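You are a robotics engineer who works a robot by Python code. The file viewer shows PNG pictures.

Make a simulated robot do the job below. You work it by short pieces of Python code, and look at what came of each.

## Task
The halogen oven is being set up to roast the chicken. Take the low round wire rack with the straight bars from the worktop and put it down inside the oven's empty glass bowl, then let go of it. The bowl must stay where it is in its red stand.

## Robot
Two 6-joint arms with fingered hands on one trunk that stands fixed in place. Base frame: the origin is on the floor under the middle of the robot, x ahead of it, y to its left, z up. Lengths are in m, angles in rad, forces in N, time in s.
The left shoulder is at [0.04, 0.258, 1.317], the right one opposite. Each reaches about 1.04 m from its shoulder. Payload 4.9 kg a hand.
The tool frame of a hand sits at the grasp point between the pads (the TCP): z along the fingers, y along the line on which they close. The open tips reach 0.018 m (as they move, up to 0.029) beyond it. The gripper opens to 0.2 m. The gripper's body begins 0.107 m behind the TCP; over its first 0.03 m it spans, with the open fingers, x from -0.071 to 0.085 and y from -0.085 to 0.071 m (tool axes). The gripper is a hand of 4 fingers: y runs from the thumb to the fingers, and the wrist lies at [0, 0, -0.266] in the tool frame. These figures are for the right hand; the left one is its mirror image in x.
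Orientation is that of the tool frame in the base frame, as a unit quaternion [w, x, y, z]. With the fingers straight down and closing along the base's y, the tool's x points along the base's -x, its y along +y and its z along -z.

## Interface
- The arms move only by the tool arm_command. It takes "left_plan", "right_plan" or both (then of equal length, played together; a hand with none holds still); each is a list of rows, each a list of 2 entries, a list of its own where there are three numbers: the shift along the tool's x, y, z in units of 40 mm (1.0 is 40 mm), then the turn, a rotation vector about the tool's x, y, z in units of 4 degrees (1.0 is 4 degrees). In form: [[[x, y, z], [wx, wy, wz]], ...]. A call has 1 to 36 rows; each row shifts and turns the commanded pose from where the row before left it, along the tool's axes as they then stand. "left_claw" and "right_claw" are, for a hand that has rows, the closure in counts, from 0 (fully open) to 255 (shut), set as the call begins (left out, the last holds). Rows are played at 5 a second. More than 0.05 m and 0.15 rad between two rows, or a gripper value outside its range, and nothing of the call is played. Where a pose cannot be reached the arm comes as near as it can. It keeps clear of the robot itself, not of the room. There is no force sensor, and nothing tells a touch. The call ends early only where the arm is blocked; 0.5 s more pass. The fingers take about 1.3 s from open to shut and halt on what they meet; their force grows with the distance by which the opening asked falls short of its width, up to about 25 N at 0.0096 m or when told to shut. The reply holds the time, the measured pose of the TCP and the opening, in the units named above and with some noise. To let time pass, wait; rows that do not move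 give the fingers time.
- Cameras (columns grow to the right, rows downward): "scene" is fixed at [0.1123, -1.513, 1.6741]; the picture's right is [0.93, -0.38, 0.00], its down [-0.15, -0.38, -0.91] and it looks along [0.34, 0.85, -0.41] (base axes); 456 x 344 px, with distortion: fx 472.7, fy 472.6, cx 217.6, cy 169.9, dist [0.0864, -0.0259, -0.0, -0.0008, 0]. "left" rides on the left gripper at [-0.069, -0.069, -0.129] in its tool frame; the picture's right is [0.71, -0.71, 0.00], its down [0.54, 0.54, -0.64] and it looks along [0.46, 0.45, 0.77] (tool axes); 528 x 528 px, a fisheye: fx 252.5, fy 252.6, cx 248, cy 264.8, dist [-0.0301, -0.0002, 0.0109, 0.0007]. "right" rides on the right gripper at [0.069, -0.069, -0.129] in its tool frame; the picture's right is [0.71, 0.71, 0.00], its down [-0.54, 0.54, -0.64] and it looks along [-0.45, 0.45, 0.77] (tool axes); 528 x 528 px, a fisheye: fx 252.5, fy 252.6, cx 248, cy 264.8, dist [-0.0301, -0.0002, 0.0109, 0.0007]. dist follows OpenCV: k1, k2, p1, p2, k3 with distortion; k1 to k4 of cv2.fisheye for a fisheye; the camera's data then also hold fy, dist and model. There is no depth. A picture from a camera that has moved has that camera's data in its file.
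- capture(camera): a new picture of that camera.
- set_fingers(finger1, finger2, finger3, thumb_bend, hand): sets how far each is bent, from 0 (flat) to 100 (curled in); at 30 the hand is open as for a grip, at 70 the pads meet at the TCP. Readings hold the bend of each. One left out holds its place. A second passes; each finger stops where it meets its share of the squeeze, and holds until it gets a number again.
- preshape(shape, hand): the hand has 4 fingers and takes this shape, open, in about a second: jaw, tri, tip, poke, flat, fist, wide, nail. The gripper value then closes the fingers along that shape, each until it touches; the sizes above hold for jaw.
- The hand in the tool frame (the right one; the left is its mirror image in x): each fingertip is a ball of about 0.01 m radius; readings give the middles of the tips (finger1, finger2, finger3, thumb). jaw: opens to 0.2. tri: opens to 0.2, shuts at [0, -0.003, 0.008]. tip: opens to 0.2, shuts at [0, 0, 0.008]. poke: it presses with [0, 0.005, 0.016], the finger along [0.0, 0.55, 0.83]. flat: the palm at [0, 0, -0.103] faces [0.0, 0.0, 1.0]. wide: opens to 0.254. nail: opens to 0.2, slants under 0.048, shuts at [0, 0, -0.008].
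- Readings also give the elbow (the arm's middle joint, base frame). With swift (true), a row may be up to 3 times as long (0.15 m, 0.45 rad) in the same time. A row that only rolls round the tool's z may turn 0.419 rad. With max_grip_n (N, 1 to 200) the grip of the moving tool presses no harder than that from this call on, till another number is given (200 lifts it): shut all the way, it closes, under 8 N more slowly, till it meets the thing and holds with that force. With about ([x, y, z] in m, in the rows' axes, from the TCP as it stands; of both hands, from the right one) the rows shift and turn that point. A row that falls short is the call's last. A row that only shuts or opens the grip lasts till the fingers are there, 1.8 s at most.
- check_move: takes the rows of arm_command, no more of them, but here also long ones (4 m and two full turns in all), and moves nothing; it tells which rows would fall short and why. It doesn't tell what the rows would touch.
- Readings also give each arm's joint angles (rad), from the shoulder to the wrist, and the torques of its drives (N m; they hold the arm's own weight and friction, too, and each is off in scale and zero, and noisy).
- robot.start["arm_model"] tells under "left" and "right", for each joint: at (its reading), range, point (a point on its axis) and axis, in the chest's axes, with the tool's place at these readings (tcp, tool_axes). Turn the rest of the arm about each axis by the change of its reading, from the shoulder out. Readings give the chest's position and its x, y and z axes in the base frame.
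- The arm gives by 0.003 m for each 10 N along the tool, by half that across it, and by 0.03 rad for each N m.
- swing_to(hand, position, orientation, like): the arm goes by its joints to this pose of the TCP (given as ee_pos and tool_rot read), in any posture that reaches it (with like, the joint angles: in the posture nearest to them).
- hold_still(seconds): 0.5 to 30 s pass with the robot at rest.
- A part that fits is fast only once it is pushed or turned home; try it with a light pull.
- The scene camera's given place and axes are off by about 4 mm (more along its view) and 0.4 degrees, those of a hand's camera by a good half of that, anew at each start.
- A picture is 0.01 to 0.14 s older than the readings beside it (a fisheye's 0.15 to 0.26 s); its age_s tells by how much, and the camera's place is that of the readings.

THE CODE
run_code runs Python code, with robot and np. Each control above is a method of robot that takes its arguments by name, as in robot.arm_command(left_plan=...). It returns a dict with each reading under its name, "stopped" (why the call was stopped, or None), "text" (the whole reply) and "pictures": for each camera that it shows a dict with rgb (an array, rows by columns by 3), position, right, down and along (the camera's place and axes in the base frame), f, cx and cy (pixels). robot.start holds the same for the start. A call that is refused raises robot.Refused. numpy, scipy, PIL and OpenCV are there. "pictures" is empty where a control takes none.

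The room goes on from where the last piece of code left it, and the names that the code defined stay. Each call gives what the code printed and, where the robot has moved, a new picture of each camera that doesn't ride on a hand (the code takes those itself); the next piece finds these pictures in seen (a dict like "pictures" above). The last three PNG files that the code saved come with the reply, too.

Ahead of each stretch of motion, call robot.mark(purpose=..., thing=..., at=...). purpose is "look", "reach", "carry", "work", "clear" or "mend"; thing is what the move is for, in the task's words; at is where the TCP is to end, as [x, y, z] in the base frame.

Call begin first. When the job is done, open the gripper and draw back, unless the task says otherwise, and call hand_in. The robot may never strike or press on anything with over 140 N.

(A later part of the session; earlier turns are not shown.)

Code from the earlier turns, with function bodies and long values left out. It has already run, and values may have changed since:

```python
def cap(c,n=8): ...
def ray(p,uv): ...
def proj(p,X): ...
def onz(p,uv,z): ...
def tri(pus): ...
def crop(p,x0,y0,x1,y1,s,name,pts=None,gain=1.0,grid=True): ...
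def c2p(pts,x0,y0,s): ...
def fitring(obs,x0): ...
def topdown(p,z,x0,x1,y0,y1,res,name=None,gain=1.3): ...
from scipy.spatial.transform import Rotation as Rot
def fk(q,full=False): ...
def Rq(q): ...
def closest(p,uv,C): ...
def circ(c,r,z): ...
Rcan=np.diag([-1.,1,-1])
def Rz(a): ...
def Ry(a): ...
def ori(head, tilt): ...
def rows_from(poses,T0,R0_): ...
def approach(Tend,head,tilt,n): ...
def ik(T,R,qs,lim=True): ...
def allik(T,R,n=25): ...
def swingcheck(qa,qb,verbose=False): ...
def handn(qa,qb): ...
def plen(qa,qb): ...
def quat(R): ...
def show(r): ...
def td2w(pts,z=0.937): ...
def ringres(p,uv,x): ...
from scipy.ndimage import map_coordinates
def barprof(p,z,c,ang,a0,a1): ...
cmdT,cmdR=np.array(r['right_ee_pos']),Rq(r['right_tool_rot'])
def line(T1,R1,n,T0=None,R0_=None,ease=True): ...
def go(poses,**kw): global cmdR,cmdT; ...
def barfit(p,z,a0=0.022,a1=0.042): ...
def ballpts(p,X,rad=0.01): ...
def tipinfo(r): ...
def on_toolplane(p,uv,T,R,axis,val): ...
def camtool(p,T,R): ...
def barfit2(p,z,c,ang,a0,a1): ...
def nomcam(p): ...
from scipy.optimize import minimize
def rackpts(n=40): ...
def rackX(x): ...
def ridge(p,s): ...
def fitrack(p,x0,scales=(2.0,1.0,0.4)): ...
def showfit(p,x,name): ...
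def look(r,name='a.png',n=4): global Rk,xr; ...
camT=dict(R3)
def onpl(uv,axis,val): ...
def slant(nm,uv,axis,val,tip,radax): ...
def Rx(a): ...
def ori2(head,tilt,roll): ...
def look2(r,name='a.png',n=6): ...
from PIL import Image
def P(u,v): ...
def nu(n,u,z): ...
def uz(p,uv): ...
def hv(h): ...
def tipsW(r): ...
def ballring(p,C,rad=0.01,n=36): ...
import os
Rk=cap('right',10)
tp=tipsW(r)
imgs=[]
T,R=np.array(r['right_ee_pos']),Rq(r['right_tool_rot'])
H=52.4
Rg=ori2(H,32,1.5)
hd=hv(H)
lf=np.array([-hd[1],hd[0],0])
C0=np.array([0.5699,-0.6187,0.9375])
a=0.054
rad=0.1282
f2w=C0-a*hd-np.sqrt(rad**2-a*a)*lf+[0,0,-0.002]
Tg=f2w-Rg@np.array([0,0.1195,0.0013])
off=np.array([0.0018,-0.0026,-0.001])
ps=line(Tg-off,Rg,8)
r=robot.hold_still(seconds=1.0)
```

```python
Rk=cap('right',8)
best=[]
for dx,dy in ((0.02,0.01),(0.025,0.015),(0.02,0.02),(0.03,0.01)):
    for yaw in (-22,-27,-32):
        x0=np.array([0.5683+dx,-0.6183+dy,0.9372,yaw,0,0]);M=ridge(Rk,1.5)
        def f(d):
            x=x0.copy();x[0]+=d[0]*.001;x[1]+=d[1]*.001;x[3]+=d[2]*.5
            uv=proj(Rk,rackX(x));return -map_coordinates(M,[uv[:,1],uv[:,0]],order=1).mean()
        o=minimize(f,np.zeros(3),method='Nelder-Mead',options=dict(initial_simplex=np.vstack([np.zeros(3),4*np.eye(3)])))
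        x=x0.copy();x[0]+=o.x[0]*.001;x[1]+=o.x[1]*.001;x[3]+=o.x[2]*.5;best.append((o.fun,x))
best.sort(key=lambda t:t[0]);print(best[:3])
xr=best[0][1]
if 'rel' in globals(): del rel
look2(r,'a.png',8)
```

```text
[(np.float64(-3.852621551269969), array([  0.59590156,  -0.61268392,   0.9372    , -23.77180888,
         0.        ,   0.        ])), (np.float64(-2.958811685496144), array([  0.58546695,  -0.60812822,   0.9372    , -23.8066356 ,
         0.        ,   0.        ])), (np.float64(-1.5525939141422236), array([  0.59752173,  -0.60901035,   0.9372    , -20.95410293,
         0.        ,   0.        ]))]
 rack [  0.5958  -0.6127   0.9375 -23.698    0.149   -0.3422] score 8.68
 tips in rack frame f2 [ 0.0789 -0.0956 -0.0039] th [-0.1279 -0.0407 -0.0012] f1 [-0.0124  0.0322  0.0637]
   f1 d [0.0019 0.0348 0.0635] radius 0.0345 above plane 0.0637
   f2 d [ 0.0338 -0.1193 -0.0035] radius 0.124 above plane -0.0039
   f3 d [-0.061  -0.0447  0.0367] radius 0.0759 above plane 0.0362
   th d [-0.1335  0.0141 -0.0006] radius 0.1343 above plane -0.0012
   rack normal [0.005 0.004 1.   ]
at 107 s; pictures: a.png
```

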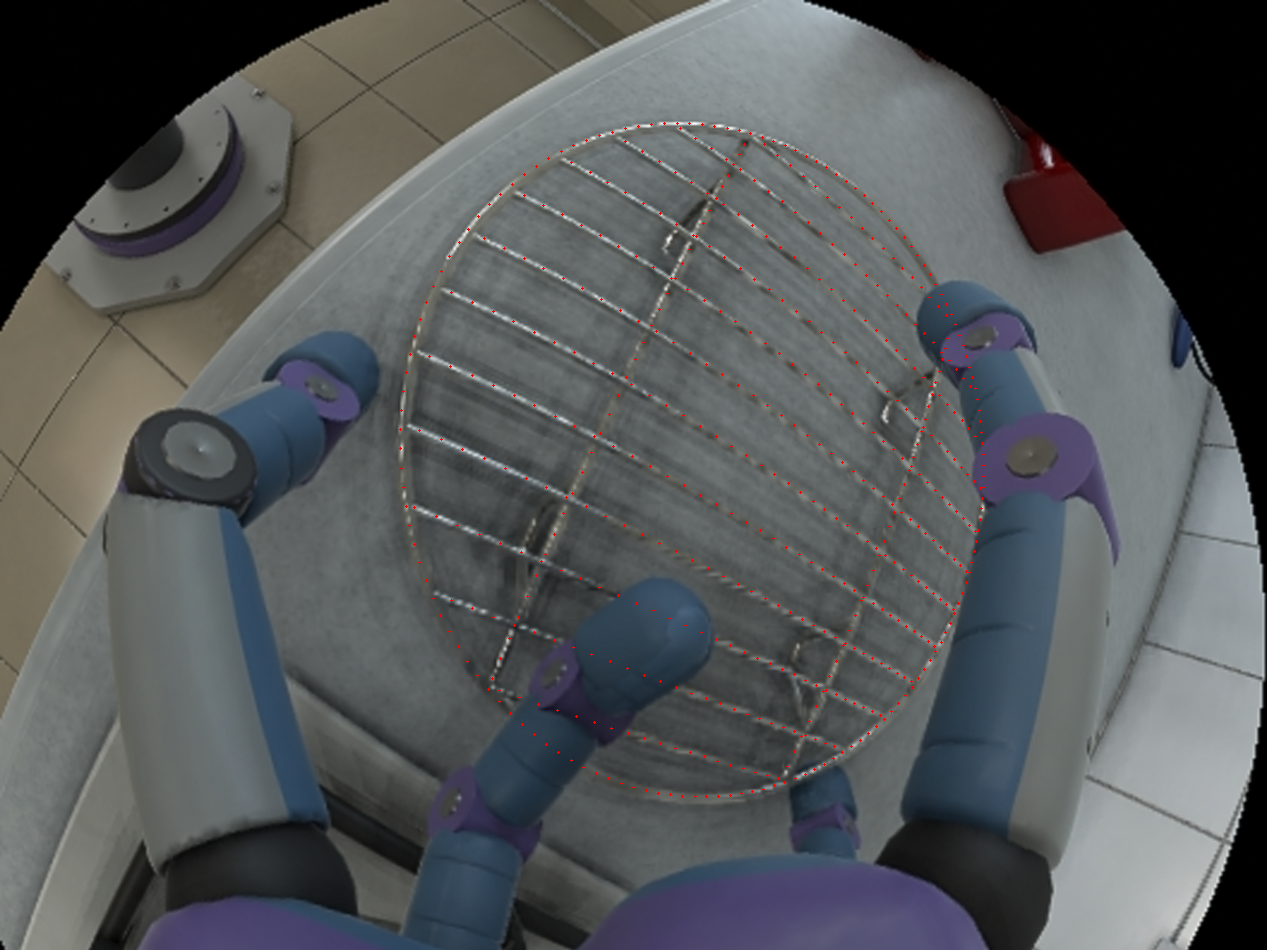

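```python
def ori3(head,tilt,roll=0,spin=-90): 
    # as ori2, but the hand is spun about its own axis (spin -90 seen from above: thumb far, finger 1 right)
    return Rz(head)@Rx(roll)@Ry(-tilt)@Rz(180+spin)@Rcan
R_=ori3(0,0);print('tool x',R_[:,0].round(2),'tool y',R_[:,1].round(2))
C0=np.array([0.5958,-0.6127,0.9375])
q0=np.array([0.4,0.95,0,1.35,1.56,-1.9,-2.6])
for h in (-24,-12,0,10,21):
  for g_ in (25,30,34,37):
    hd=hv(h);lf=np.array([-hd[1],hd[0],0]);out=[]
    for da,dz in ((0,0),(0.004,0.03),(-0.03,0.08)):
        T=C0-(0.028+da)*hd-0.017*lf+[0,0,dz];qq,e=ik(T,ori3(h,g_,-4),q0);out.append((round(e,4),round(qq[1],2),round(qq[6],2)))
    print(h,g_,out)
qq,e=ik(np.array([0.872,-0.27,1.0]),ori3(0,16,-4),[1.15,0,0,0.66,0.6,-1.88,-2.5]);print(qq.round(2),e)
```

```text
tool x [-0. -1.  0.] tool y [-1.  0.  0.]
-24 25 [(np.float64(0.0), np.float64(1.16), np.float64(-2.06)), (np.float64(0.0), np.float64(1.27), np.float64(-2.01)), (np.float64(0.0), np.float64(1.11), np.float64(-2.06))]
-24 30 [(np.float64(0.0), np.float64(1.29), np.float64(-2.01)), (np.float64(0.0015), np.float64(1.57), np.float64(-1.91)), (np.float64(0.0), np.float64(1.24), np.float64(-2.04))]
-24 34 [(np.float64(0.0), np.float64(1.45), np.float64(-1.9)), (np.float64(0.0093), np.float64(1.57), np.float64(-1.84)), (np.float64(0.0), np.float64(1.42), np.float64(-1.99))]
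-24 37 [(np.float64(0.0031), np.float64(1.57), np.float64(-1.77)), (np.float64(0.0145), np.float64(1.57), np.float64(-1.78)), (np.float64(0.0039), np.float64(1.57), np.float64(-1.91))]
-12 25 [(np.float64(0.0), np.float64(1.3), np.float64(-2.35)), (np.float64(0.0012), np.float64(1.57), np.float64(-2.31)), (np.float64(0.0), np.float64(1.2), np.float64(-2.33))]
-12 30 [(np.float64(0.0037), np.float64(1.57), np.float64(-2.27)), (np.float64(0.0145), np.float64(1.57), np.float64(-2.27)), (np.float64(0.0), np.float64(1.43), np.float64(-2.33))]
-12 34 [(np.float64(0.0128), np.float64(1.57), np.float64(-2.21)), (np.float64(0.0244), np.float64(1.57), np.float64(-2.21)), (np.float64(0.0087), np.float64(1.57), np.float64(-2.3))]
-12 37 [(np.float64(0.0189), np.float64(1.57), np.float64(-2.14)), (np.float64(0.0313), np.float64(1.57), np.float64(-2.16)), (np.float64(0.0164), np.float64(1.57), np.float64(-2.27))]
0 25 [(np.float64(0.0), np.float64(1.38), np.float64(-2.68)), (np.float64(0.0057), np.float64(1.57), np.float64(-2.67)), (np.float64(0.0), np.float64(1.25), np.float64(-2.62))]
0 30 [(np.float64(0.009), np.float64(1.57), np.float64(-2.69)), (np.float64(0.0202), np.float64(1.57), np.float64(-2.68)), (np.float64(0.0017), np.float64(1.57), np.float64(-2.68))]
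0 34 [(np.float64(0.019), np.float64(1.57), np.float64(-2.68)), (np.float64(0.0311), np.float64(1.57), np.float64(-2.68)), (np.float64(0.0133), np.float64(1.57), np.float64(-2.69))]
0 37 [(np.float64(0.026), np.float64(1.57), np.float64(-2.67)), (np.float64(0.0389), np.float64(1.57), np.float64(-2.67)), (np.float64(0.0217), np.float64(1.57), np.float64(-2.69))]
10 25 [(np.float64(0.0), np.float64(1.36), np.float64(-2.96)), (np.float64(0.0043), np.float64(1.57), np.float64(-2.98)), (np.float64(0.0), np.float64(1.24), np.float64(-2.85))]
10 30 [(np.float64(0.0092), np.float64(1.52), np.float64(-3.0)), (np.float64(0.0187), np.float64(1.55), np.float64(-3.0)), (np.float64(0.0003), np.float64(1.57), np.float64(-2.98))]
10 34 [(np.float64(0.0201), np.float64(1.54), np.float64(-3.0)), (np.float64(0.0304), np.float64(1.54), np.float64(-3.0)), (np.float64(0.0119), np.float64(1.54), np.float64(-3.0))]
10 37 [(np.float64(0.0276), np.float64(1.56), np.float64(-3.0)), (np.float64(0.0388), np.float64(1.55), np.float64(-3.0)), (np.float64(0.0209), np.float64(1.53), np.float64(-3.0))]
21 25 [(np.float64(0.0368), np.float64(1.21), np.float64(-3.0)), (np.float64(0.0332), np.float64(1.26), np.float64(-3.0)), (np.float64(0.0143), np.float64(1.15), np.float64(-3.0))]
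21 30 [(np.float64(0.049), np.float64(1.37), np.float64(-3.0)), (np.float64(0.0481), np.float64(1.36), np.float64(-3.0)), (np.float64(0.0302), np.float64(1.23), np.float64(-3.0))]
21 34 [(np.float64(0.0566), np.float64(1.57), np.float64(-3.0)), (np.float64(0.0592), np.float64(1.46), np.float64(-3.0)), (np.float64(0.0426), np.float64(1.29), np.float64(-3.0))]
21 37 [(np.float64(0.0614), np.float64(1.63), np.float64(-3.0)), (np.float64(0.0668), np.float64(1.52), np.float64(-3.0)), (np.float64(0.0515), np.float64(1.35), np.float64(-3.0))]
[ 1.21 -0.01  0.    0.55  0.48 -1.78 -2.59] 5.412460720925703e-14
at 107 s; pictures: none, as the robot has not moved
```

```python
def oriL(lx,ly,w):
    h=np.degrees(np.arctan2(ly,lx));t=np.hypot(lx,ly)
    return Rz(h)@Ry(-t)@Rz(-h)@Rz(w+180)@Rcan
RY4=Rot.from_euler('y',4.0,degrees=True).as_matrix()
def oriG(h,t): return ori3(h,t)@RY4
H=-68.7;G_=33;hd=hv(H);lf=np.array([-hd[1],hd[0],0]);Rg=oriG(H,G_)
print('f3->f1',(Rg@np.array([0.242,0,0.017])).round(4),(-lf*0.2426).round(4))
F3=np.array([-0.137,0,-0.009])
def graspT(C,a,rad,dz): return C-a*hd+np.sqrt(rad**2-a*a)*lf+[0,0,dz]-Rg@F3
Tg=graspT(C0,0.029,0.1265,-0.002);Tp=graspT(C0,0.034,0.133,0.032);print(Tg,Tp)
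zl=Rg[:,2];tl=np.degrees(np.arccos(-zl[2]));L1=tl*zl[:2]/np.linalg.norm(zl[:2])
zl=cmdR[:,2];tl=np.degrees(np.arccos(-zl[2]));L0=tl*zl[:2]/np.linalg.norm(zl[:2])
def wof(L,R):
    M=oriL(L[0],L[1],0).T@R;return -np.degrees(Rot.from_matrix(M).as_rotvec()[2])
w0=wof(L0,cmdR);w1=wof(L1,Rg)%360;print(L0,w0,L1,w1,np.abs(oriL(*L1,w1)-Rg).max(),np.abs(oriL(*L0,w0)-cmdR).max())
from scipy.interpolate import PchipInterpolator as PI
kn=[0,2,5,12,22,28,33]
TT=PI(kn,[cmdT,cmdT+[-0.001,-0.004,0.03],[0.545,-0.65,1.025],[0.57,-0.625,1.045],Tp+[0,0,0.055],Tp+[0,0,0.025],Tp])
ss=PI(kn,[0,0.0,0.09,0.40,0.86,0.99,1.0])
path=[(TT(i),oriL(*(L0+(L1-L0)*ss(i)),w0+(w1-w0)*ss(i))) for i in range(1,34)]
q=np.array(r['right_joint angles']);Rp=cmdR
for i,(T,R) in enumerate(path):
    q,e=ik(T,R,q);st=np.linalg.norm(Rot.from_matrix(Rp.T@R).as_rotvec());Rp=R
    if i%2==0 or e>1e-4 or st>0.149: print(i+1,T.round(3),q.round(2),round(e,4),round(st,3))
q,e=ik(Tg,Rg,q);print('grasp',q.round(2),e)
T0,h0,g0=Tg,H,G_
for T,h,g_ in [(Tg+[0,0,0.02],H,G_),((0.585,-0.585,1.04),-63,33),((0.63,-0.54,1.125),-50,33),((0.70,-0.46,1.165),-33,32),((0.79,-0.35,1.175),-12,29),((0.872,-0.268,1.18),0,24),((0.872,-0.268,1.12),0,19),((0.872,-0.268,1.0),0,17)]:
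    T=np.array(T,float)
    for s in np.linspace(0.25,1,4): q,e=ik(T0+(T-T0)*s,oriG(h0+(h-h0)*s,g0+(g_-g0)*s),q)
    W=T-0.266*oriG(h,g_)[:,2];print(T.round(3),h,g_,q.round(2),round(e,4),np.linalg.norm(W-[0.041,-0.258,1.316]).round(3));T0,h0,g0=T,h,g_
```

```text
f3->f1 [-2.26e-01 -8.82e-02 -1.00e-04] [-0.226  -0.0881 -0.    ]
[ 0.57195566 -0.59053212  0.93598522] [ 0.57521683 -0.58389406  0.96998522]
[18.46447486 26.1739221 ] 51.96985937341458 [  8.0261301  -32.22997172] 200.11470682289004 5.551115123125783e-16 1.1102230246251565e-16
1 [ 0.531 -0.661  0.955] [ 0.11  1.24  0.    1.2   2.28 -1.7   0.79] 0.0 0.0
3 [ 0.534 -0.659  0.991] [ 0.11  1.3   0.    1.24  2.32 -1.71  0.8 ] 0.0 0.045
5 [ 0.545 -0.65   1.025] [ 0.16  1.32  0.    1.33  2.26 -1.75  0.73] 0.0 0.112
7 [ 0.554 -0.643  1.035] [ 0.22  1.29  0.    1.39  2.15 -1.81  0.63] 0.0 0.12
9 [ 0.562 -0.636  1.041] [ 0.29  1.23  0.    1.45  2.03 -1.9   0.51] 0.0 0.134
11 [ 0.568 -0.629  1.045] [ 0.34  1.17  0.    1.51  1.92 -2.    0.37] 0.0 0.137
13 [ 0.571 -0.621  1.045] [ 0.37  1.11  0.    1.57  1.83 -2.1   0.23] 0.0 0.136
15 [ 0.573 -0.611  1.043] [ 0.39  1.04  0.    1.64  1.73 -2.22  0.06] 0.0 0.148
16 [ 0.573 -0.605  1.041] [ 0.4   0.99  0.    1.67  1.68 -2.29 -0.02] 0.0 0.15
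17 [ 0.574 -0.6    1.039] [ 0.4   0.94  0.    1.7   1.63 -2.36 -0.11] 0.0 0.148
19 [ 0.575 -0.59   1.034] [ 0.41  0.84  0.    1.74  1.54 -2.49 -0.29] 0.0 0.136
21 [ 0.575 -0.585  1.028] [ 0.42  0.76  0.    1.76  1.43 -2.58 -0.48] 0.0 0.11
23 [ 0.575 -0.584  1.021] [ 0.41  0.7   0.    1.77  1.33 -2.6  -0.66] 0.0 0.084
25 [ 0.575 -0.584  1.012] [ 0.39  0.65  0.    1.77  1.2  -2.59 -0.85] 0.0 0.076
27 [ 0.575 -0.584  1.   ] [ 0.38  0.61  0.    1.77  1.09 -2.55 -1.  ] 0.0 0.046
29 [ 0.575 -0.584  0.99 ] [ 0.36  0.6   0.    1.76  1.03 -2.51 -1.06] 0.0 0.01
31 [ 0.575 -0.584  0.98 ] [ 0.35  0.59  0.    1.75  0.98 -2.47 -1.1 ] 0.0 0.006
33 [ 0.575 -0.584  0.97 ] [ 0.34  0.58  0.    1.75  0.95 -2.43 -1.13] 0.0 0.001
grasp [ 0.29  0.58  0.    1.72  0.86 -2.3  -1.19] 6.433701876950385e-10
[ 0.572 -0.591  0.956] -68.7 33 [ 0.31  0.6   0.    1.74  0.92 -2.37 -1.15] 0.0 0.549
[ 0.585 -0.585  1.04 ] -63 33 [ 0.43  0.64  0.    1.79  1.16 -2.6  -1.11] 0.0 0.533
[ 0.63  -0.54   1.125] -50 33 [ 0.64  0.52  0.    1.78  1.27 -2.81 -1.22] 0.0 0.536
[ 0.7   -0.46   1.165] -33 32 [ 0.81  0.3   0.    1.67  1.07 -2.7  -1.62] 0.0 0.567
[ 0.79  -0.35   1.175] -12 29 [ 0.99  0.1   0.    1.39  0.84 -2.42 -2.11] 0.0 0.635
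[ 0.872 -0.268  1.18 ] 0 24 [ 1.28 -0.01  0.    0.84  0.64 -2.11 -2.42] 0.0 0.731
[ 0.872 -0.268  1.12 ] 0 19 [ 1.28 -0.01  0.    0.7   0.6  -2.03 -2.46] 0.0 0.747
[ 0.872 -0.268  1.   ] 0 17 [ 1.18 -0.01  0.    0.6   0.48 -1.79 -2.57] 0.0 0.756
at 107 s; pictures: none, as the robot has not moved
```

```python
res=robot.check_move(right_plan=rows_from(path+[(Tg,Rg)],cmdT,cmdR));print(res['text'][:1200])
carry=[(Tg+[0,0,0.02],oriG(H,G_)),(np.array((0.59,-0.588,1.04)),oriG(-58,33)),(np.array((0.635,-0.545,1.125)),oriG(-40,33)),(np.array((0.705,-0.465,1.165)),oriG(-24,32)),(np.array((0.79,-0.35,1.175)),oriG(-9,29)),(np.array((0.872,-0.268,1.18)),oriG(0,24)),(np.array((0.872,-0.268,1.12)),oriG(0,19)),(np.array((0.872,-0.268,1.0)),oriG(0,17))]
res=robot.check_move(right_plan=rows_from(path[1::2]+[(Tg,Rg)]+carry,cmdT,cmdR));print(res['text'][:1200])
```

```text
every row is in reach
right fingertips at the last pose, as now bent (base frame): [[0.46, -0.633, 0.94], [0.537, -0.499, 0.869], [0.55, -0.584, 0.961], [0.602, -0.669, 0.979]]
every row is in reach
right fingertips at the last pose, as now bent (base frame): [[0.872, -0.391, 1.005], [0.758, -0.27, 0.963], [0.865, -0.289, 1.028], [0.964, -0.272, 1.019]]
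at 107 s; pictures: scene
```

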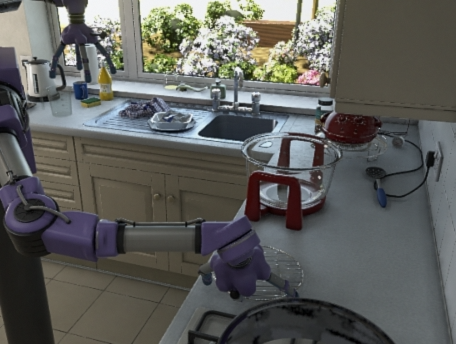

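```python
kn=[0,2,5,12,23,29,34]
TT=PI(kn,[cmdT,cmdT+[-0.001,-0.004,0.03],[0.545,-0.65,1.025],[0.57,-0.625,1.045],Tp+[0,0,0.055],Tp+[0,0,0.027],Tp+[0,0,0.004]])
ss=PI(kn,[0,0.0,0.09,0.40,0.87,0.99,1.0])
path=[(TT(i),oriL(*(L0+(L1-L0)*ss(i)),w0+(w1-w0)*ss(i))) for i in range(1,35)]
print(max(np.linalg.norm(Rot.from_matrix(a[1].T@b[1]).as_rotvec()) for a,b in zip(path[:-1],path[1:])))
robot.mark(purpose="mend",thing="low round wire rack",at=[float(v) for v in Tg])
r=go(path[:5])
r=go(path[5:12],right_claw=0)
r=robot.set_fingers(finger2=88,hand='right');show(r)
r=go(path[12:]+[path[-1]]*2)
if 'rel' in globals(): del rel
xr=np.array([0.5958,-0.6127,0.9375,-23.7,0,0])
look2(r,'a.png',8)
```

```text
0.13949432405214174
t 108.6 stopped None pos [0.5455, -0.6523, 1.0241] rot [-0.071, 0.819, 0.522, 0.225] gap 0.1359 fingers bend [24.0, 24.0, 88.0, 39.0]
 tips [[0.12, -0.0001, 0.0029], [-0.0012, 0.1198, 0.0021], [0.0199, -0.0003, -0.0282], [0.0002, -0.0923, 0.0072]]
 q [0.187, 1.3, 0.0, 1.314, 2.243, -1.777, 0.744] tau [15.88, 25.43, -0.04, 3.77, 0.84, 0.65, -0.05]
 err [ 0.0005 -0.0023 -0.0009] [ 0.09  0.08 -0.25]
t 110.5 stopped None pos [0.5702, -0.627, 1.046] rot [0.088, 0.56, 0.819, 0.091] gap 0.2534 wide bend [11.0, 11.0, 11.0, 0.0]
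 tips [[0.1383, 0.0004, -0.0089], [-0.0001, 0.1376, -0.0086], [-0.1375, 0.0003, -0.0094], [0.0008, -0.1368, -0.0114]]
 q [0.367, 1.131, 0.0, 1.529, 1.868, -2.056, 0.295] tau [18.4, 21.33, -0.17, 5.68, 0.01, 0.32, -0.04]
 err [ 0.0002 -0.002   0.001 ] [0.1  0.04 0.06]
t 111.7 stopped None pos [0.5703, -0.6271, 1.0459] rot [0.087, 0.562, 0.817, 0.091] gap 0.1792 fingers bend [11.0, 28.0, 11.0, 0.0]
 tips [[0.1383, 0.0004, -0.0089], [0.0002, 0.1135, 0.0065], [-0.1375, 0.0003, -0.0094], [0.0008, -0.1368, -0.0114]]
 q [0.367, 1.129, 0.0, 1.527, 1.869, -2.056, 0.297] tau [18.67, 20.82, -0.27, 5.59, 0.06, 0.21, -0.09]
t 117.0 stopped None pos [0.576, -0.586, 0.9738] rot [0.02, -0.166, 0.944, -0.283] gap 0.1795 fingers bend [11.0, 85.0, 11.0, 0.0]
 tips [[0.1383, 0.0004, -0.0089], [0.0006, -0.0159, -0.0215], [-0.1375, 0.0003, -0.0094], [0.0008, -0.1368, -0.0114]]
 q [0.342, 0.586, 0.0, 1.742, 0.962, -2.438, -1.122] tau [21.51, 12.83, 0.13, 9.63, -0.97, -0.63, -0.04]
 err [ 0.0008 -0.0021 -0.0002] [ 0.26 -0.05 -0.14]
 rack [  0.5942  -0.6087   0.9356 -23.7239  -0.3998   0.7771] score 8.63
 tips in rack frame f2 [-0.0235  0.0137  0.0649] th [ 0.0517 -0.0621  0.1224] f1 [-0.1301 -0.0754  0.0552]
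   f1 d [-0.1501 -0.0172  0.0532] radius 0.1503 above plane 0.0552
   f2 d [-0.0168  0.0214  0.0649] radius 0.0272 above plane 0.0649
   f3 d [0.1103 0.0726 0.0382] radius 0.1326 above plane 0.0362
   th d [ 0.0209 -0.0789  0.1219] radius 0.0808 above plane 0.1224
   rack normal [-0.012 -0.01   1.   ]
at 117 s; pictures: scene, a.png
```

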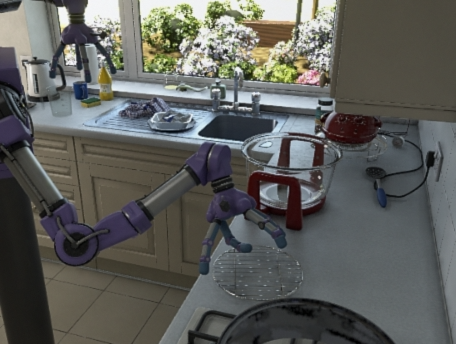

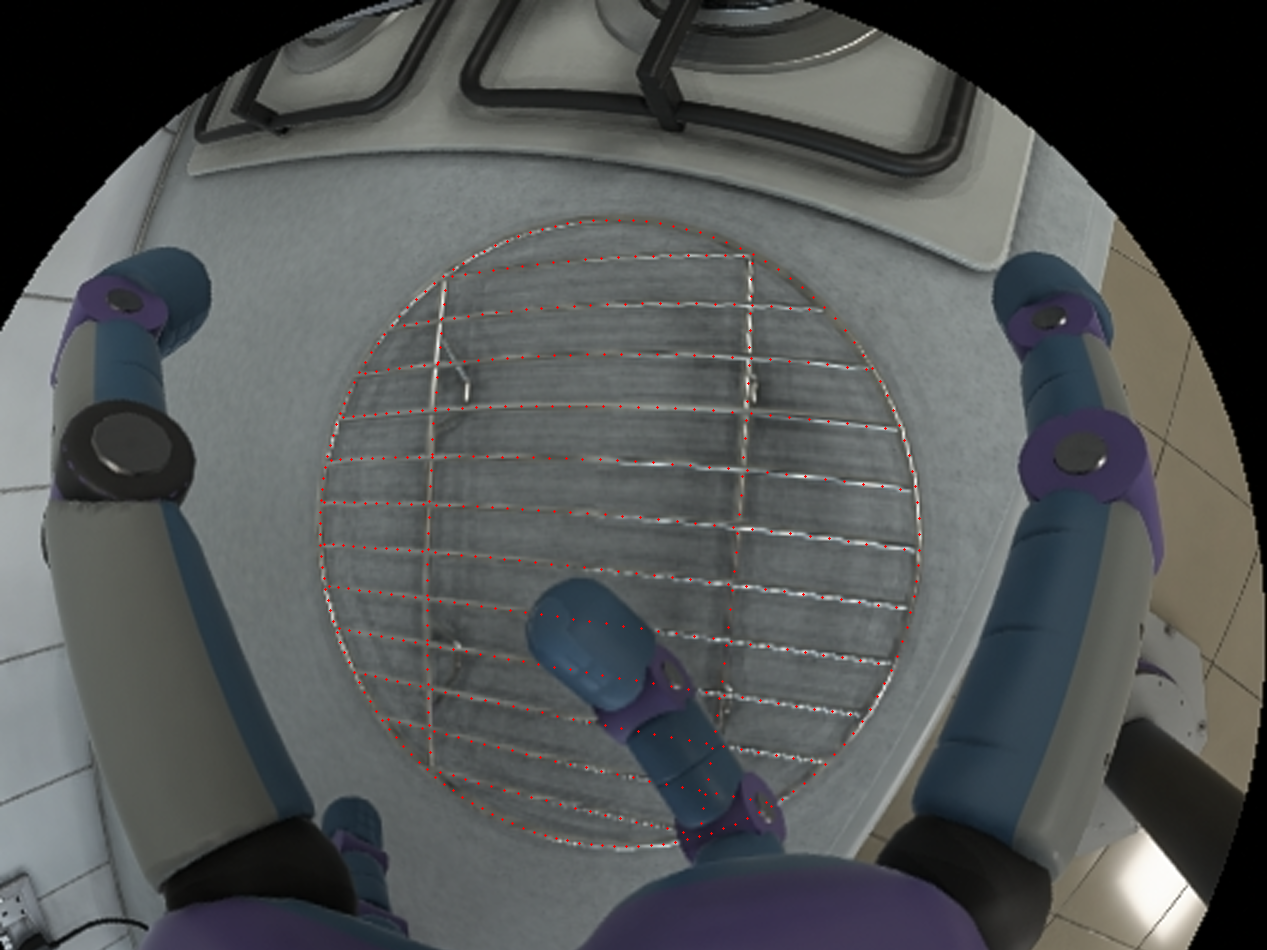

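```python
C0=np.array([0.5944,-0.6109,0.937])
F3=np.array([-0.1375,0,-0.0094])
Tg=graspT(C0,0.031,0.1280,-0.002);print(Tg)
off=np.array([0.0006,-0.0015,-0.0003])
ps=line(Tg-off,Rg,7)
r=go(ps+[ps[-1]]*2)
del rel
look2(r,'a.png',10)
tp=tipsW(r)
for k,nm in ((0,'f1'),(2,'f3')):
    d=tp[k]-C0;print(nm,'along',(d@hd).round(4),'left',(d@lf).round(4),'z',d[2].round(4),'rad',np.hypot(*d[:2]).round(4))
crop(Rk,110,290,210,390,8,'b.png',[((255,0,0),ballring(Rk,tp[2]))],gain=1.6)
```

```text
[ 0.57039654 -0.58686039  0.93517982]
t 118.9 stopped None pos [0.5708, -0.5879, 0.935] rot [0.02, -0.166, 0.944, -0.283] gap 0.1795 fingers bend [11.0, 88.0, 11.0, 0.0]
 tips [[0.1383, 0.0004, -0.0089], [-0.0004, -0.0195, -0.0276], [-0.1375, 0.0003, -0.0094], [0.0008, -0.1368, -0.0114]]
 q [0.283, 0.574, 0.0, 1.719, 0.86, -2.306, -1.185] tau [20.38, 12.74, -0.05, 10.19, -0.95, -0.55, -0.04]
 err [ 0.001  -0.0025 -0.0005] [ 0.26 -0.05 -0.14]
 rack [  0.5948  -0.6084   0.9364 -23.7113  -0.152    0.658 ] score 7.27
 tips in rack frame f2 [-0.0275  0.01    0.0323] th [ 0.0466 -0.0672  0.083 ] f1 [-0.1348 -0.0803  0.015 ]
   f1 d [-0.1559 -0.0195  0.0137] radius 0.157 above plane 0.015
   f2 d [-0.0214  0.0199  0.0323] radius 0.0292 above plane 0.0323
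   f3 d [ 0.1045  0.0703 -0.0014] radius 0.1259 above plane -0.0028
   th d [ 0.0151 -0.0811  0.0823] radius 0.0818 above plane 0.083
   rack normal [-0.007 -0.009  1.   ]
f1 along -0.0407 left -0.151 z 0.013 rad 0.1564
f3 along -0.0298 left 0.1242 z -0.002 rad 0.1277
at 119 s; pictures: scene, a.png, b.png
```

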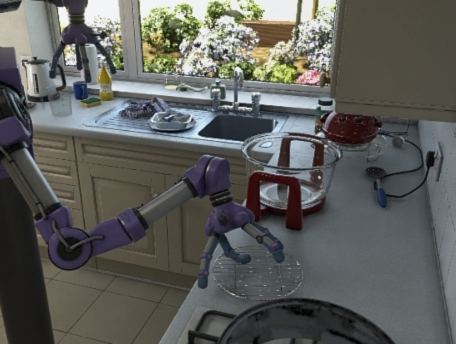

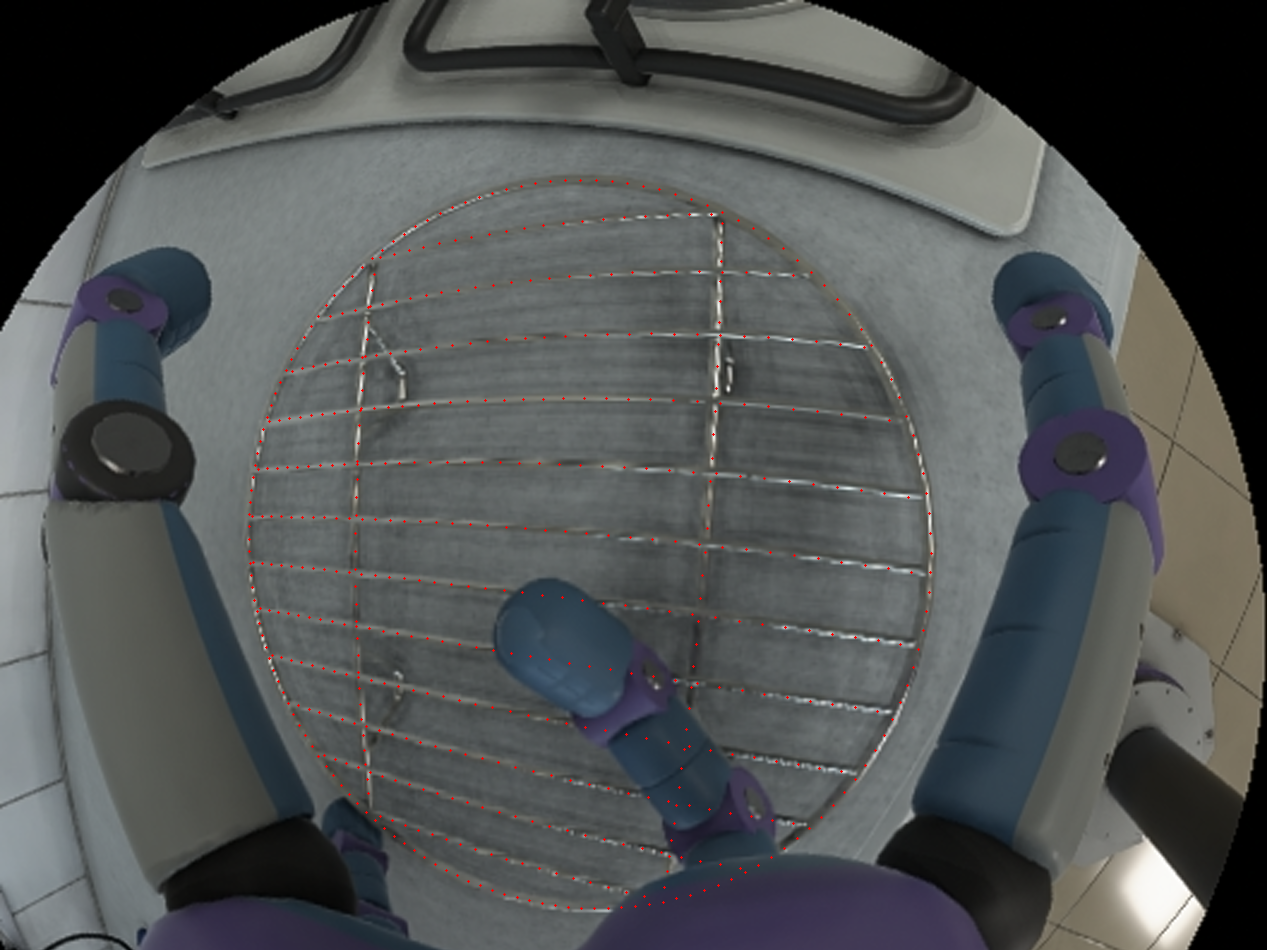

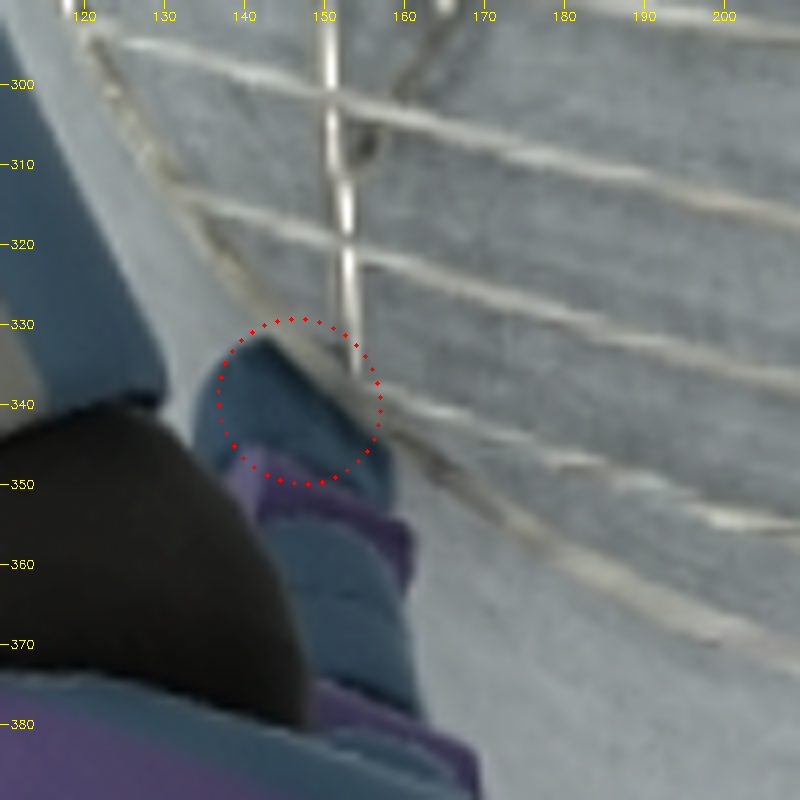

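```python
r=robot.set_fingers(finger1=35,hand='right');show(r)
r=robot.hold_still(seconds=1.0);show(r)
del rel
look2(r,'a.png',8)
```

```text
t 120.2 stopped None pos [0.5708, -0.588, 0.9351] rot [0.021, -0.167, 0.944, -0.284] gap 0.163 fingers bend [28.0, 88.0, 11.0, 0.0]
 tips [[0.1123, 0.0003, 0.0062], [-0.0004, -0.0195, -0.0276], [-0.1375, 0.0003, -0.0094], [0.0008, -0.1368, -0.0114]]
 q [0.283, 0.576, 0.0, 1.719, 0.86, -2.306, -1.185] tau [20.54, 12.84, -0.24, 10.0, -1.05, -0.49, -0.04]
t 121.2 stopped None pos [0.5707, -0.5881, 0.9351] rot [0.021, -0.167, 0.944, -0.284] gap 0.1591 fingers bend [32.0, 88.0, 10.0, 0.0]
 tips [[0.1045, 0.0007, 0.0079], [-0.0004, -0.0195, -0.0276], [-0.1387, 0.0003, -0.0086], [0.0008, -0.1368, -0.0114]]
 q [0.283, 0.576, 0.0, 1.719, 0.862, -2.306, -1.185] tau [21.29, 11.73, -0.2, 9.8, -0.97, -0.46, -0.05]
 rack [  0.5958  -0.6079   0.9365 -23.9885  -0.1472   0.6572] score 6.92
 tips in rack frame f2 [-0.0284  0.0089  0.0323] th [ 0.0462 -0.0678  0.0832] f1 [-0.1049 -0.0664 -0.0016]
   f1 d [-0.1229 -0.018  -0.0026] radius 0.1242 above plane -0.0016
   f2 d [-0.0225  0.0193  0.0323] radius 0.0297 above plane 0.0323
   f3 d [ 0.1045  0.07   -0.002 ] radius 0.1257 above plane -0.0034
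   th d [ 0.0141 -0.0815  0.0825] radius 0.082 above plane 0.0832
   rack normal [-0.007 -0.009  1.   ]
at 121 s; pictures: scene, a.png
```

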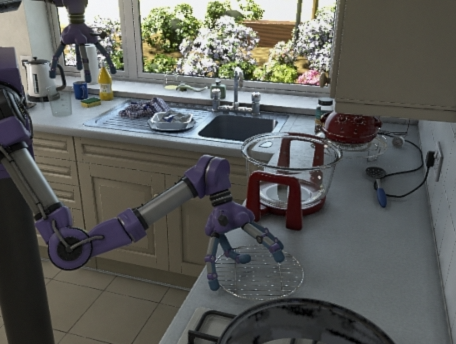

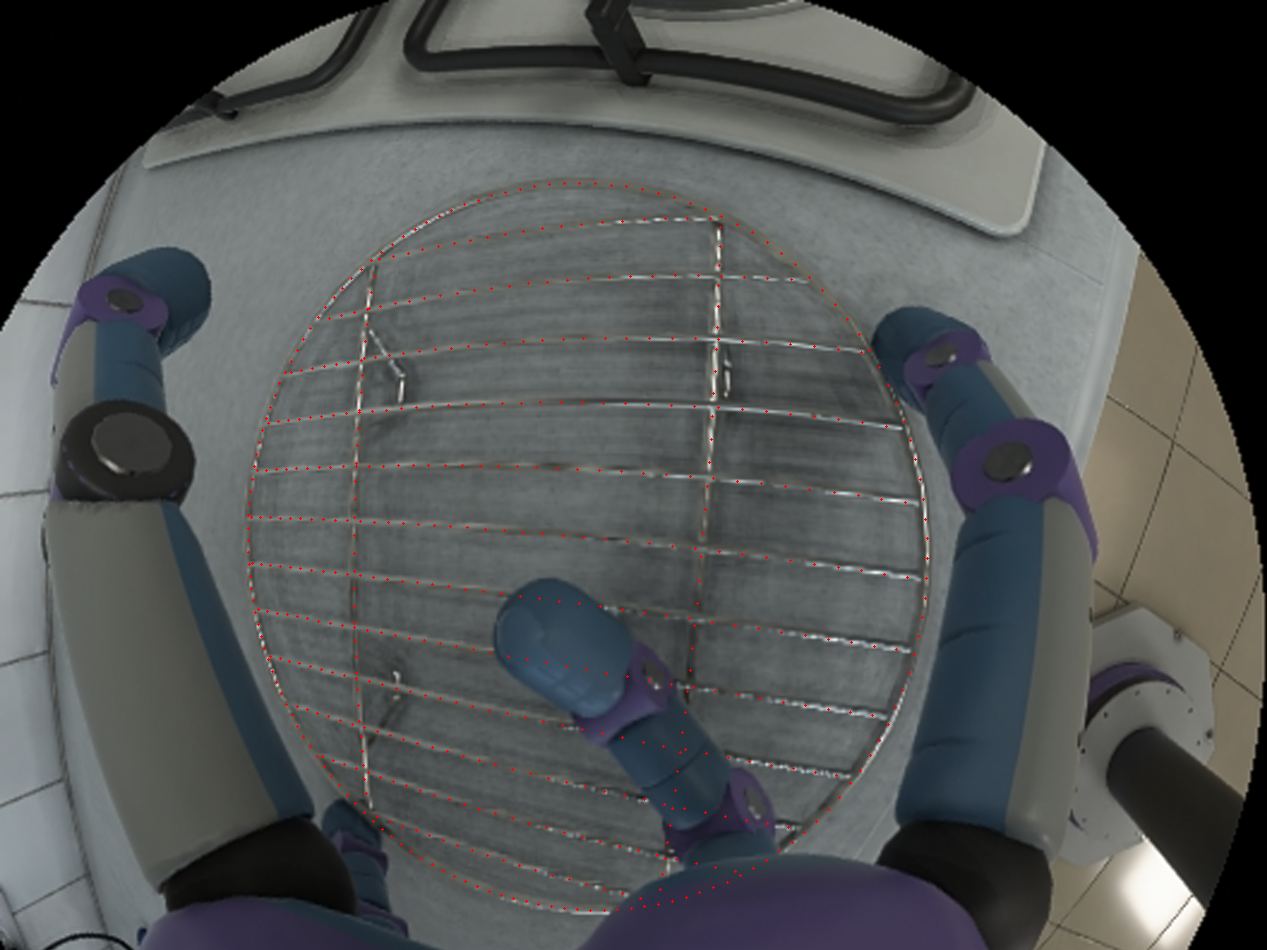

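```python
robot.mark(purpose="carry",thing="low round wire rack",at=[0.872,-0.268,1.0])
rel0=(rel[0].copy(),rel[1].copy())
def relrep():
    Rg_=Rq(r['right_tool_rot'])
    d=Rg_@(rel[0]-rel0[0]);rv=np.degrees(Rg_@Rot.from_matrix(rel[1]@rel0[1].T).as_rotvec())
    h_=Rg_@np.array([0,-1,0]);h_[2]=0;h_/=np.linalg.norm(h_);l_=np.array([-h_[1],h_[0],0])
    print(' in-hand shift along/left/up',np.round([d@h_,d@l_,d[2]],4),'turn about along/left/up',np.round([rv@h_,rv@l_,rv[2]],2))
ps=line(cmdT+[0,0,0.018],cmdR,5)
r=go(ps+[ps[-1]]*2,max_grip_n=22)
look2(r,'a.png',8);relrep()
```

```text
t 122.7 stopped None pos [0.5705, -0.5865, 0.9529] rot [0.021, -0.167, 0.944, -0.284] gap 0.1548 fingers bend [34.0, 88.0, 10.0, 0.0]
 tips [[0.0995, -0.0001, 0.0074], [-0.0004, -0.0195, -0.0276], [-0.1387, 0.0003, -0.0086], [0.0008, -0.1368, -0.0114]]
 q [0.304, 0.588, 0.0, 1.735, 0.913, -2.363, -1.154] tau [21.17, 12.29, -0.06, 9.46, -1.07, -0.62, -0.06]
 err [ 0.0007 -0.0011 -0.0006] [ 0.17 -0.14  0.  ]
 rack [  0.6107  -0.6078   0.9372 -25.5515  -0.3791   0.3286] score 7.29
 tips in rack frame f2 [-0.0426  0.0028  0.0496] th [ 0.0343 -0.0721  0.0997] f1 [-0.1134 -0.071   0.0162]
   f1 d [-0.133  -0.0152  0.015 ] radius 0.1338 above plane 0.0162
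   f2 d [-0.0376  0.0208  0.0493] radius 0.0427 above plane 0.0496
   f3 d [0.0894 0.0715 0.015 ] radius 0.1146 above plane 0.0141
   th d [-0.001  -0.08    0.0996] radius 0.0798 above plane 0.0997
   rack normal [-0.008 -0.002  1.   ]
 in-hand shift along/left/up [ 0.0068  0.0135 -0.0171] turn about along/left/up [-0.07 -0.4  -1.56]
at 123 s; pictures: scene, a.png
```

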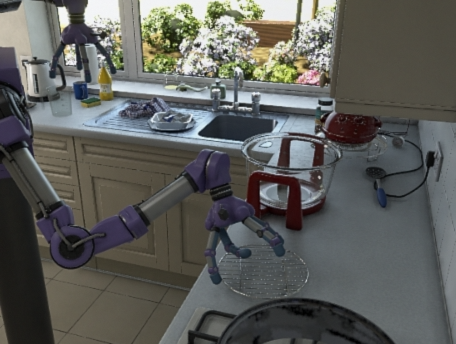

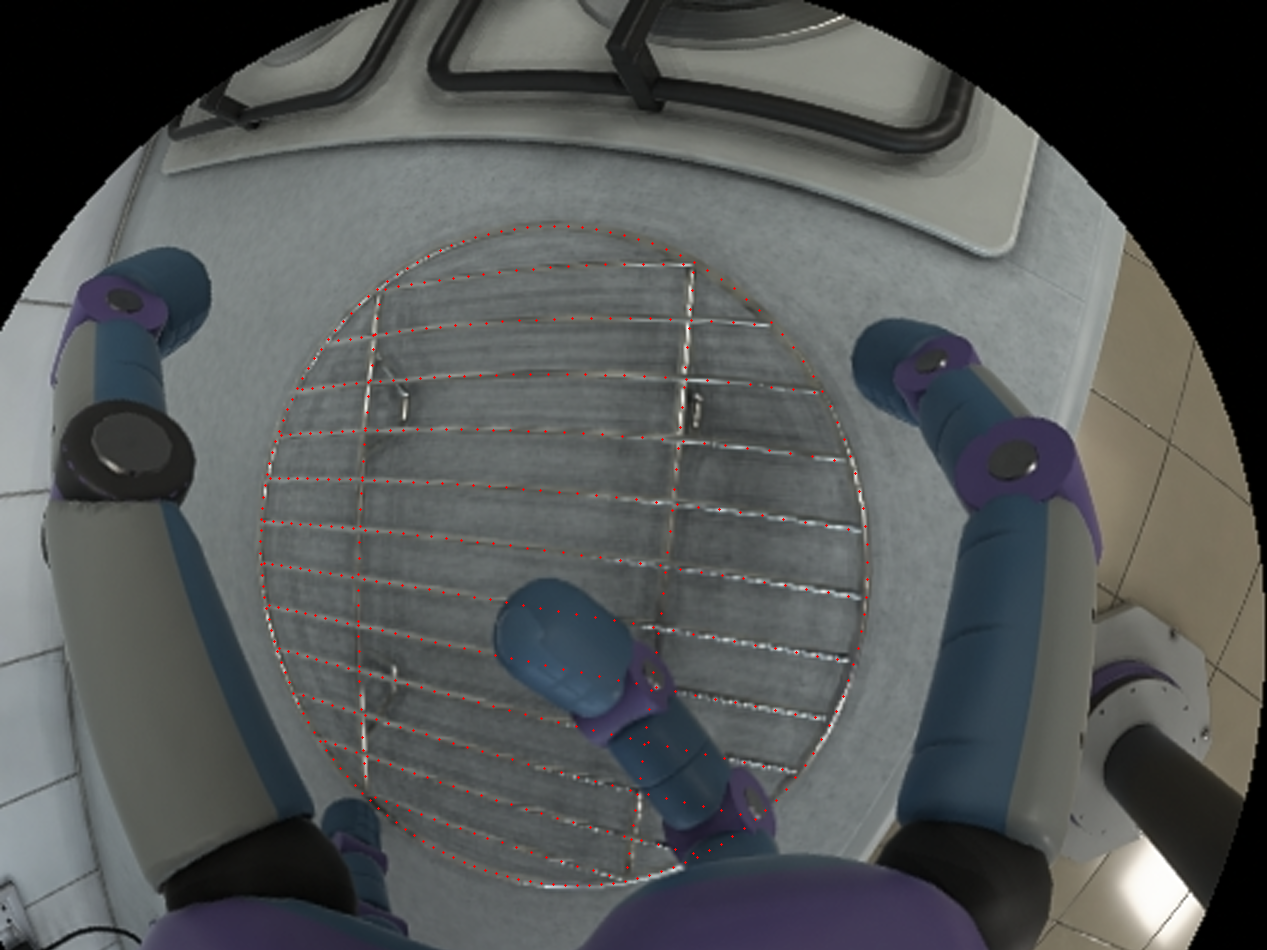

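```python
def camc():
    c_=dict(camT);c_['position']=camT['position']-0.00115*camT['right']-0.0019*np.array([-0.7071,0.7071,0]);return c_
camC=camc()
def sl(nm,uv,axis,val,tip):
    J=on_toolplane(camC,uv,np.zeros(3),np.eye(3),axis,val);ra=0 if axis==1 else 1;d=np.array(tip)-J;dr=-d[ra]*np.sign(J[ra])
    print(nm,J.round(4),'len',np.hypot(dr,d[2]).round(4),'slant',np.degrees(np.arctan2(dr,d[2])).round(1))
for v in (0.008,0.0095):
    sl('f1 wide open',P(1048,318),1,-v,[0.1383,0,-0.0089])
    sl('f1 0.120',P(979,337),1,-v,[0.12,0,0.0025])
    sl('f1 0.1045',P(940,355),1,-v,[0.1045,0,0.0079])
    sl('f1 0.0995',P(931,360),1,-v,[0.0985,0,0.0078])
    sl('th wide open',P(124,300),0,v,[0,-0.1368,-0.0114])
    sl('th 0.120 claw',[90.5,135],0,v,[0,-0.1201,0.0017])
    sl('th 0.120 hyper',[99.2,140.5],0,v,[0,-0.1201,0.0017])
    sl('th 0.092 hyper',P(319,388),0,v,[0,-0.0923,0.0072])
crop(Rk,10,90,110,220,8,'a.png',gain=1.6)
crop(Rk,340,120,440,220,8,'b.png',gain=1.6)
crop(Rk,195,230,335,370,7,'c.png',gain=1.6)
```

```text
f1 wide open [ 0.127  -0.008  -0.0306] len 0.0245 slant -27.5
f1 0.120 [ 0.1145 -0.008  -0.0205] len 0.0236 slant -13.4
f1 0.1045 [ 0.1055 -0.008  -0.0167] len 0.0246 slant 2.3
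f1 0.0995 [ 0.1032 -0.008  -0.0161] len 0.0244 slant 11.1
th wide open [ 0.008  -0.1341 -0.0326] len 0.0214 slant -7.3
th 0.120 claw [ 0.008  -0.1173 -0.0185] len 0.0204 slant -7.9
th 0.120 hyper [ 0.008  -0.1116 -0.0176] len 0.0211 slant -23.8
th 0.092 hyper [ 0.008  -0.0907 -0.0137] len 0.021 slant -4.4
f1 wide open [ 0.1257 -0.0095 -0.0329] len 0.0271 slant -27.7
f1 0.120 [ 0.1134 -0.0095 -0.0231] len 0.0264 slant -14.5
f1 0.1045 [ 0.1046 -0.0095 -0.0194] len 0.0273 slant 0.2
f1 0.0995 [ 0.1024 -0.0095 -0.0188] len 0.0269 slant 8.3
th wide open [ 0.0095 -0.1326 -0.035 ] len 0.024 slant -10.1
th 0.120 claw [ 0.0095 -0.1162 -0.0211] len 0.0231 slant -9.7
th 0.120 hyper [ 0.0095 -0.1106 -0.0203] len 0.024 slant -23.4
th 0.092 hyper [ 0.0095 -0.0902 -0.0165] len 0.0238 slant -5.1
at 123 s; pictures: a.png, b.png, c.png
```

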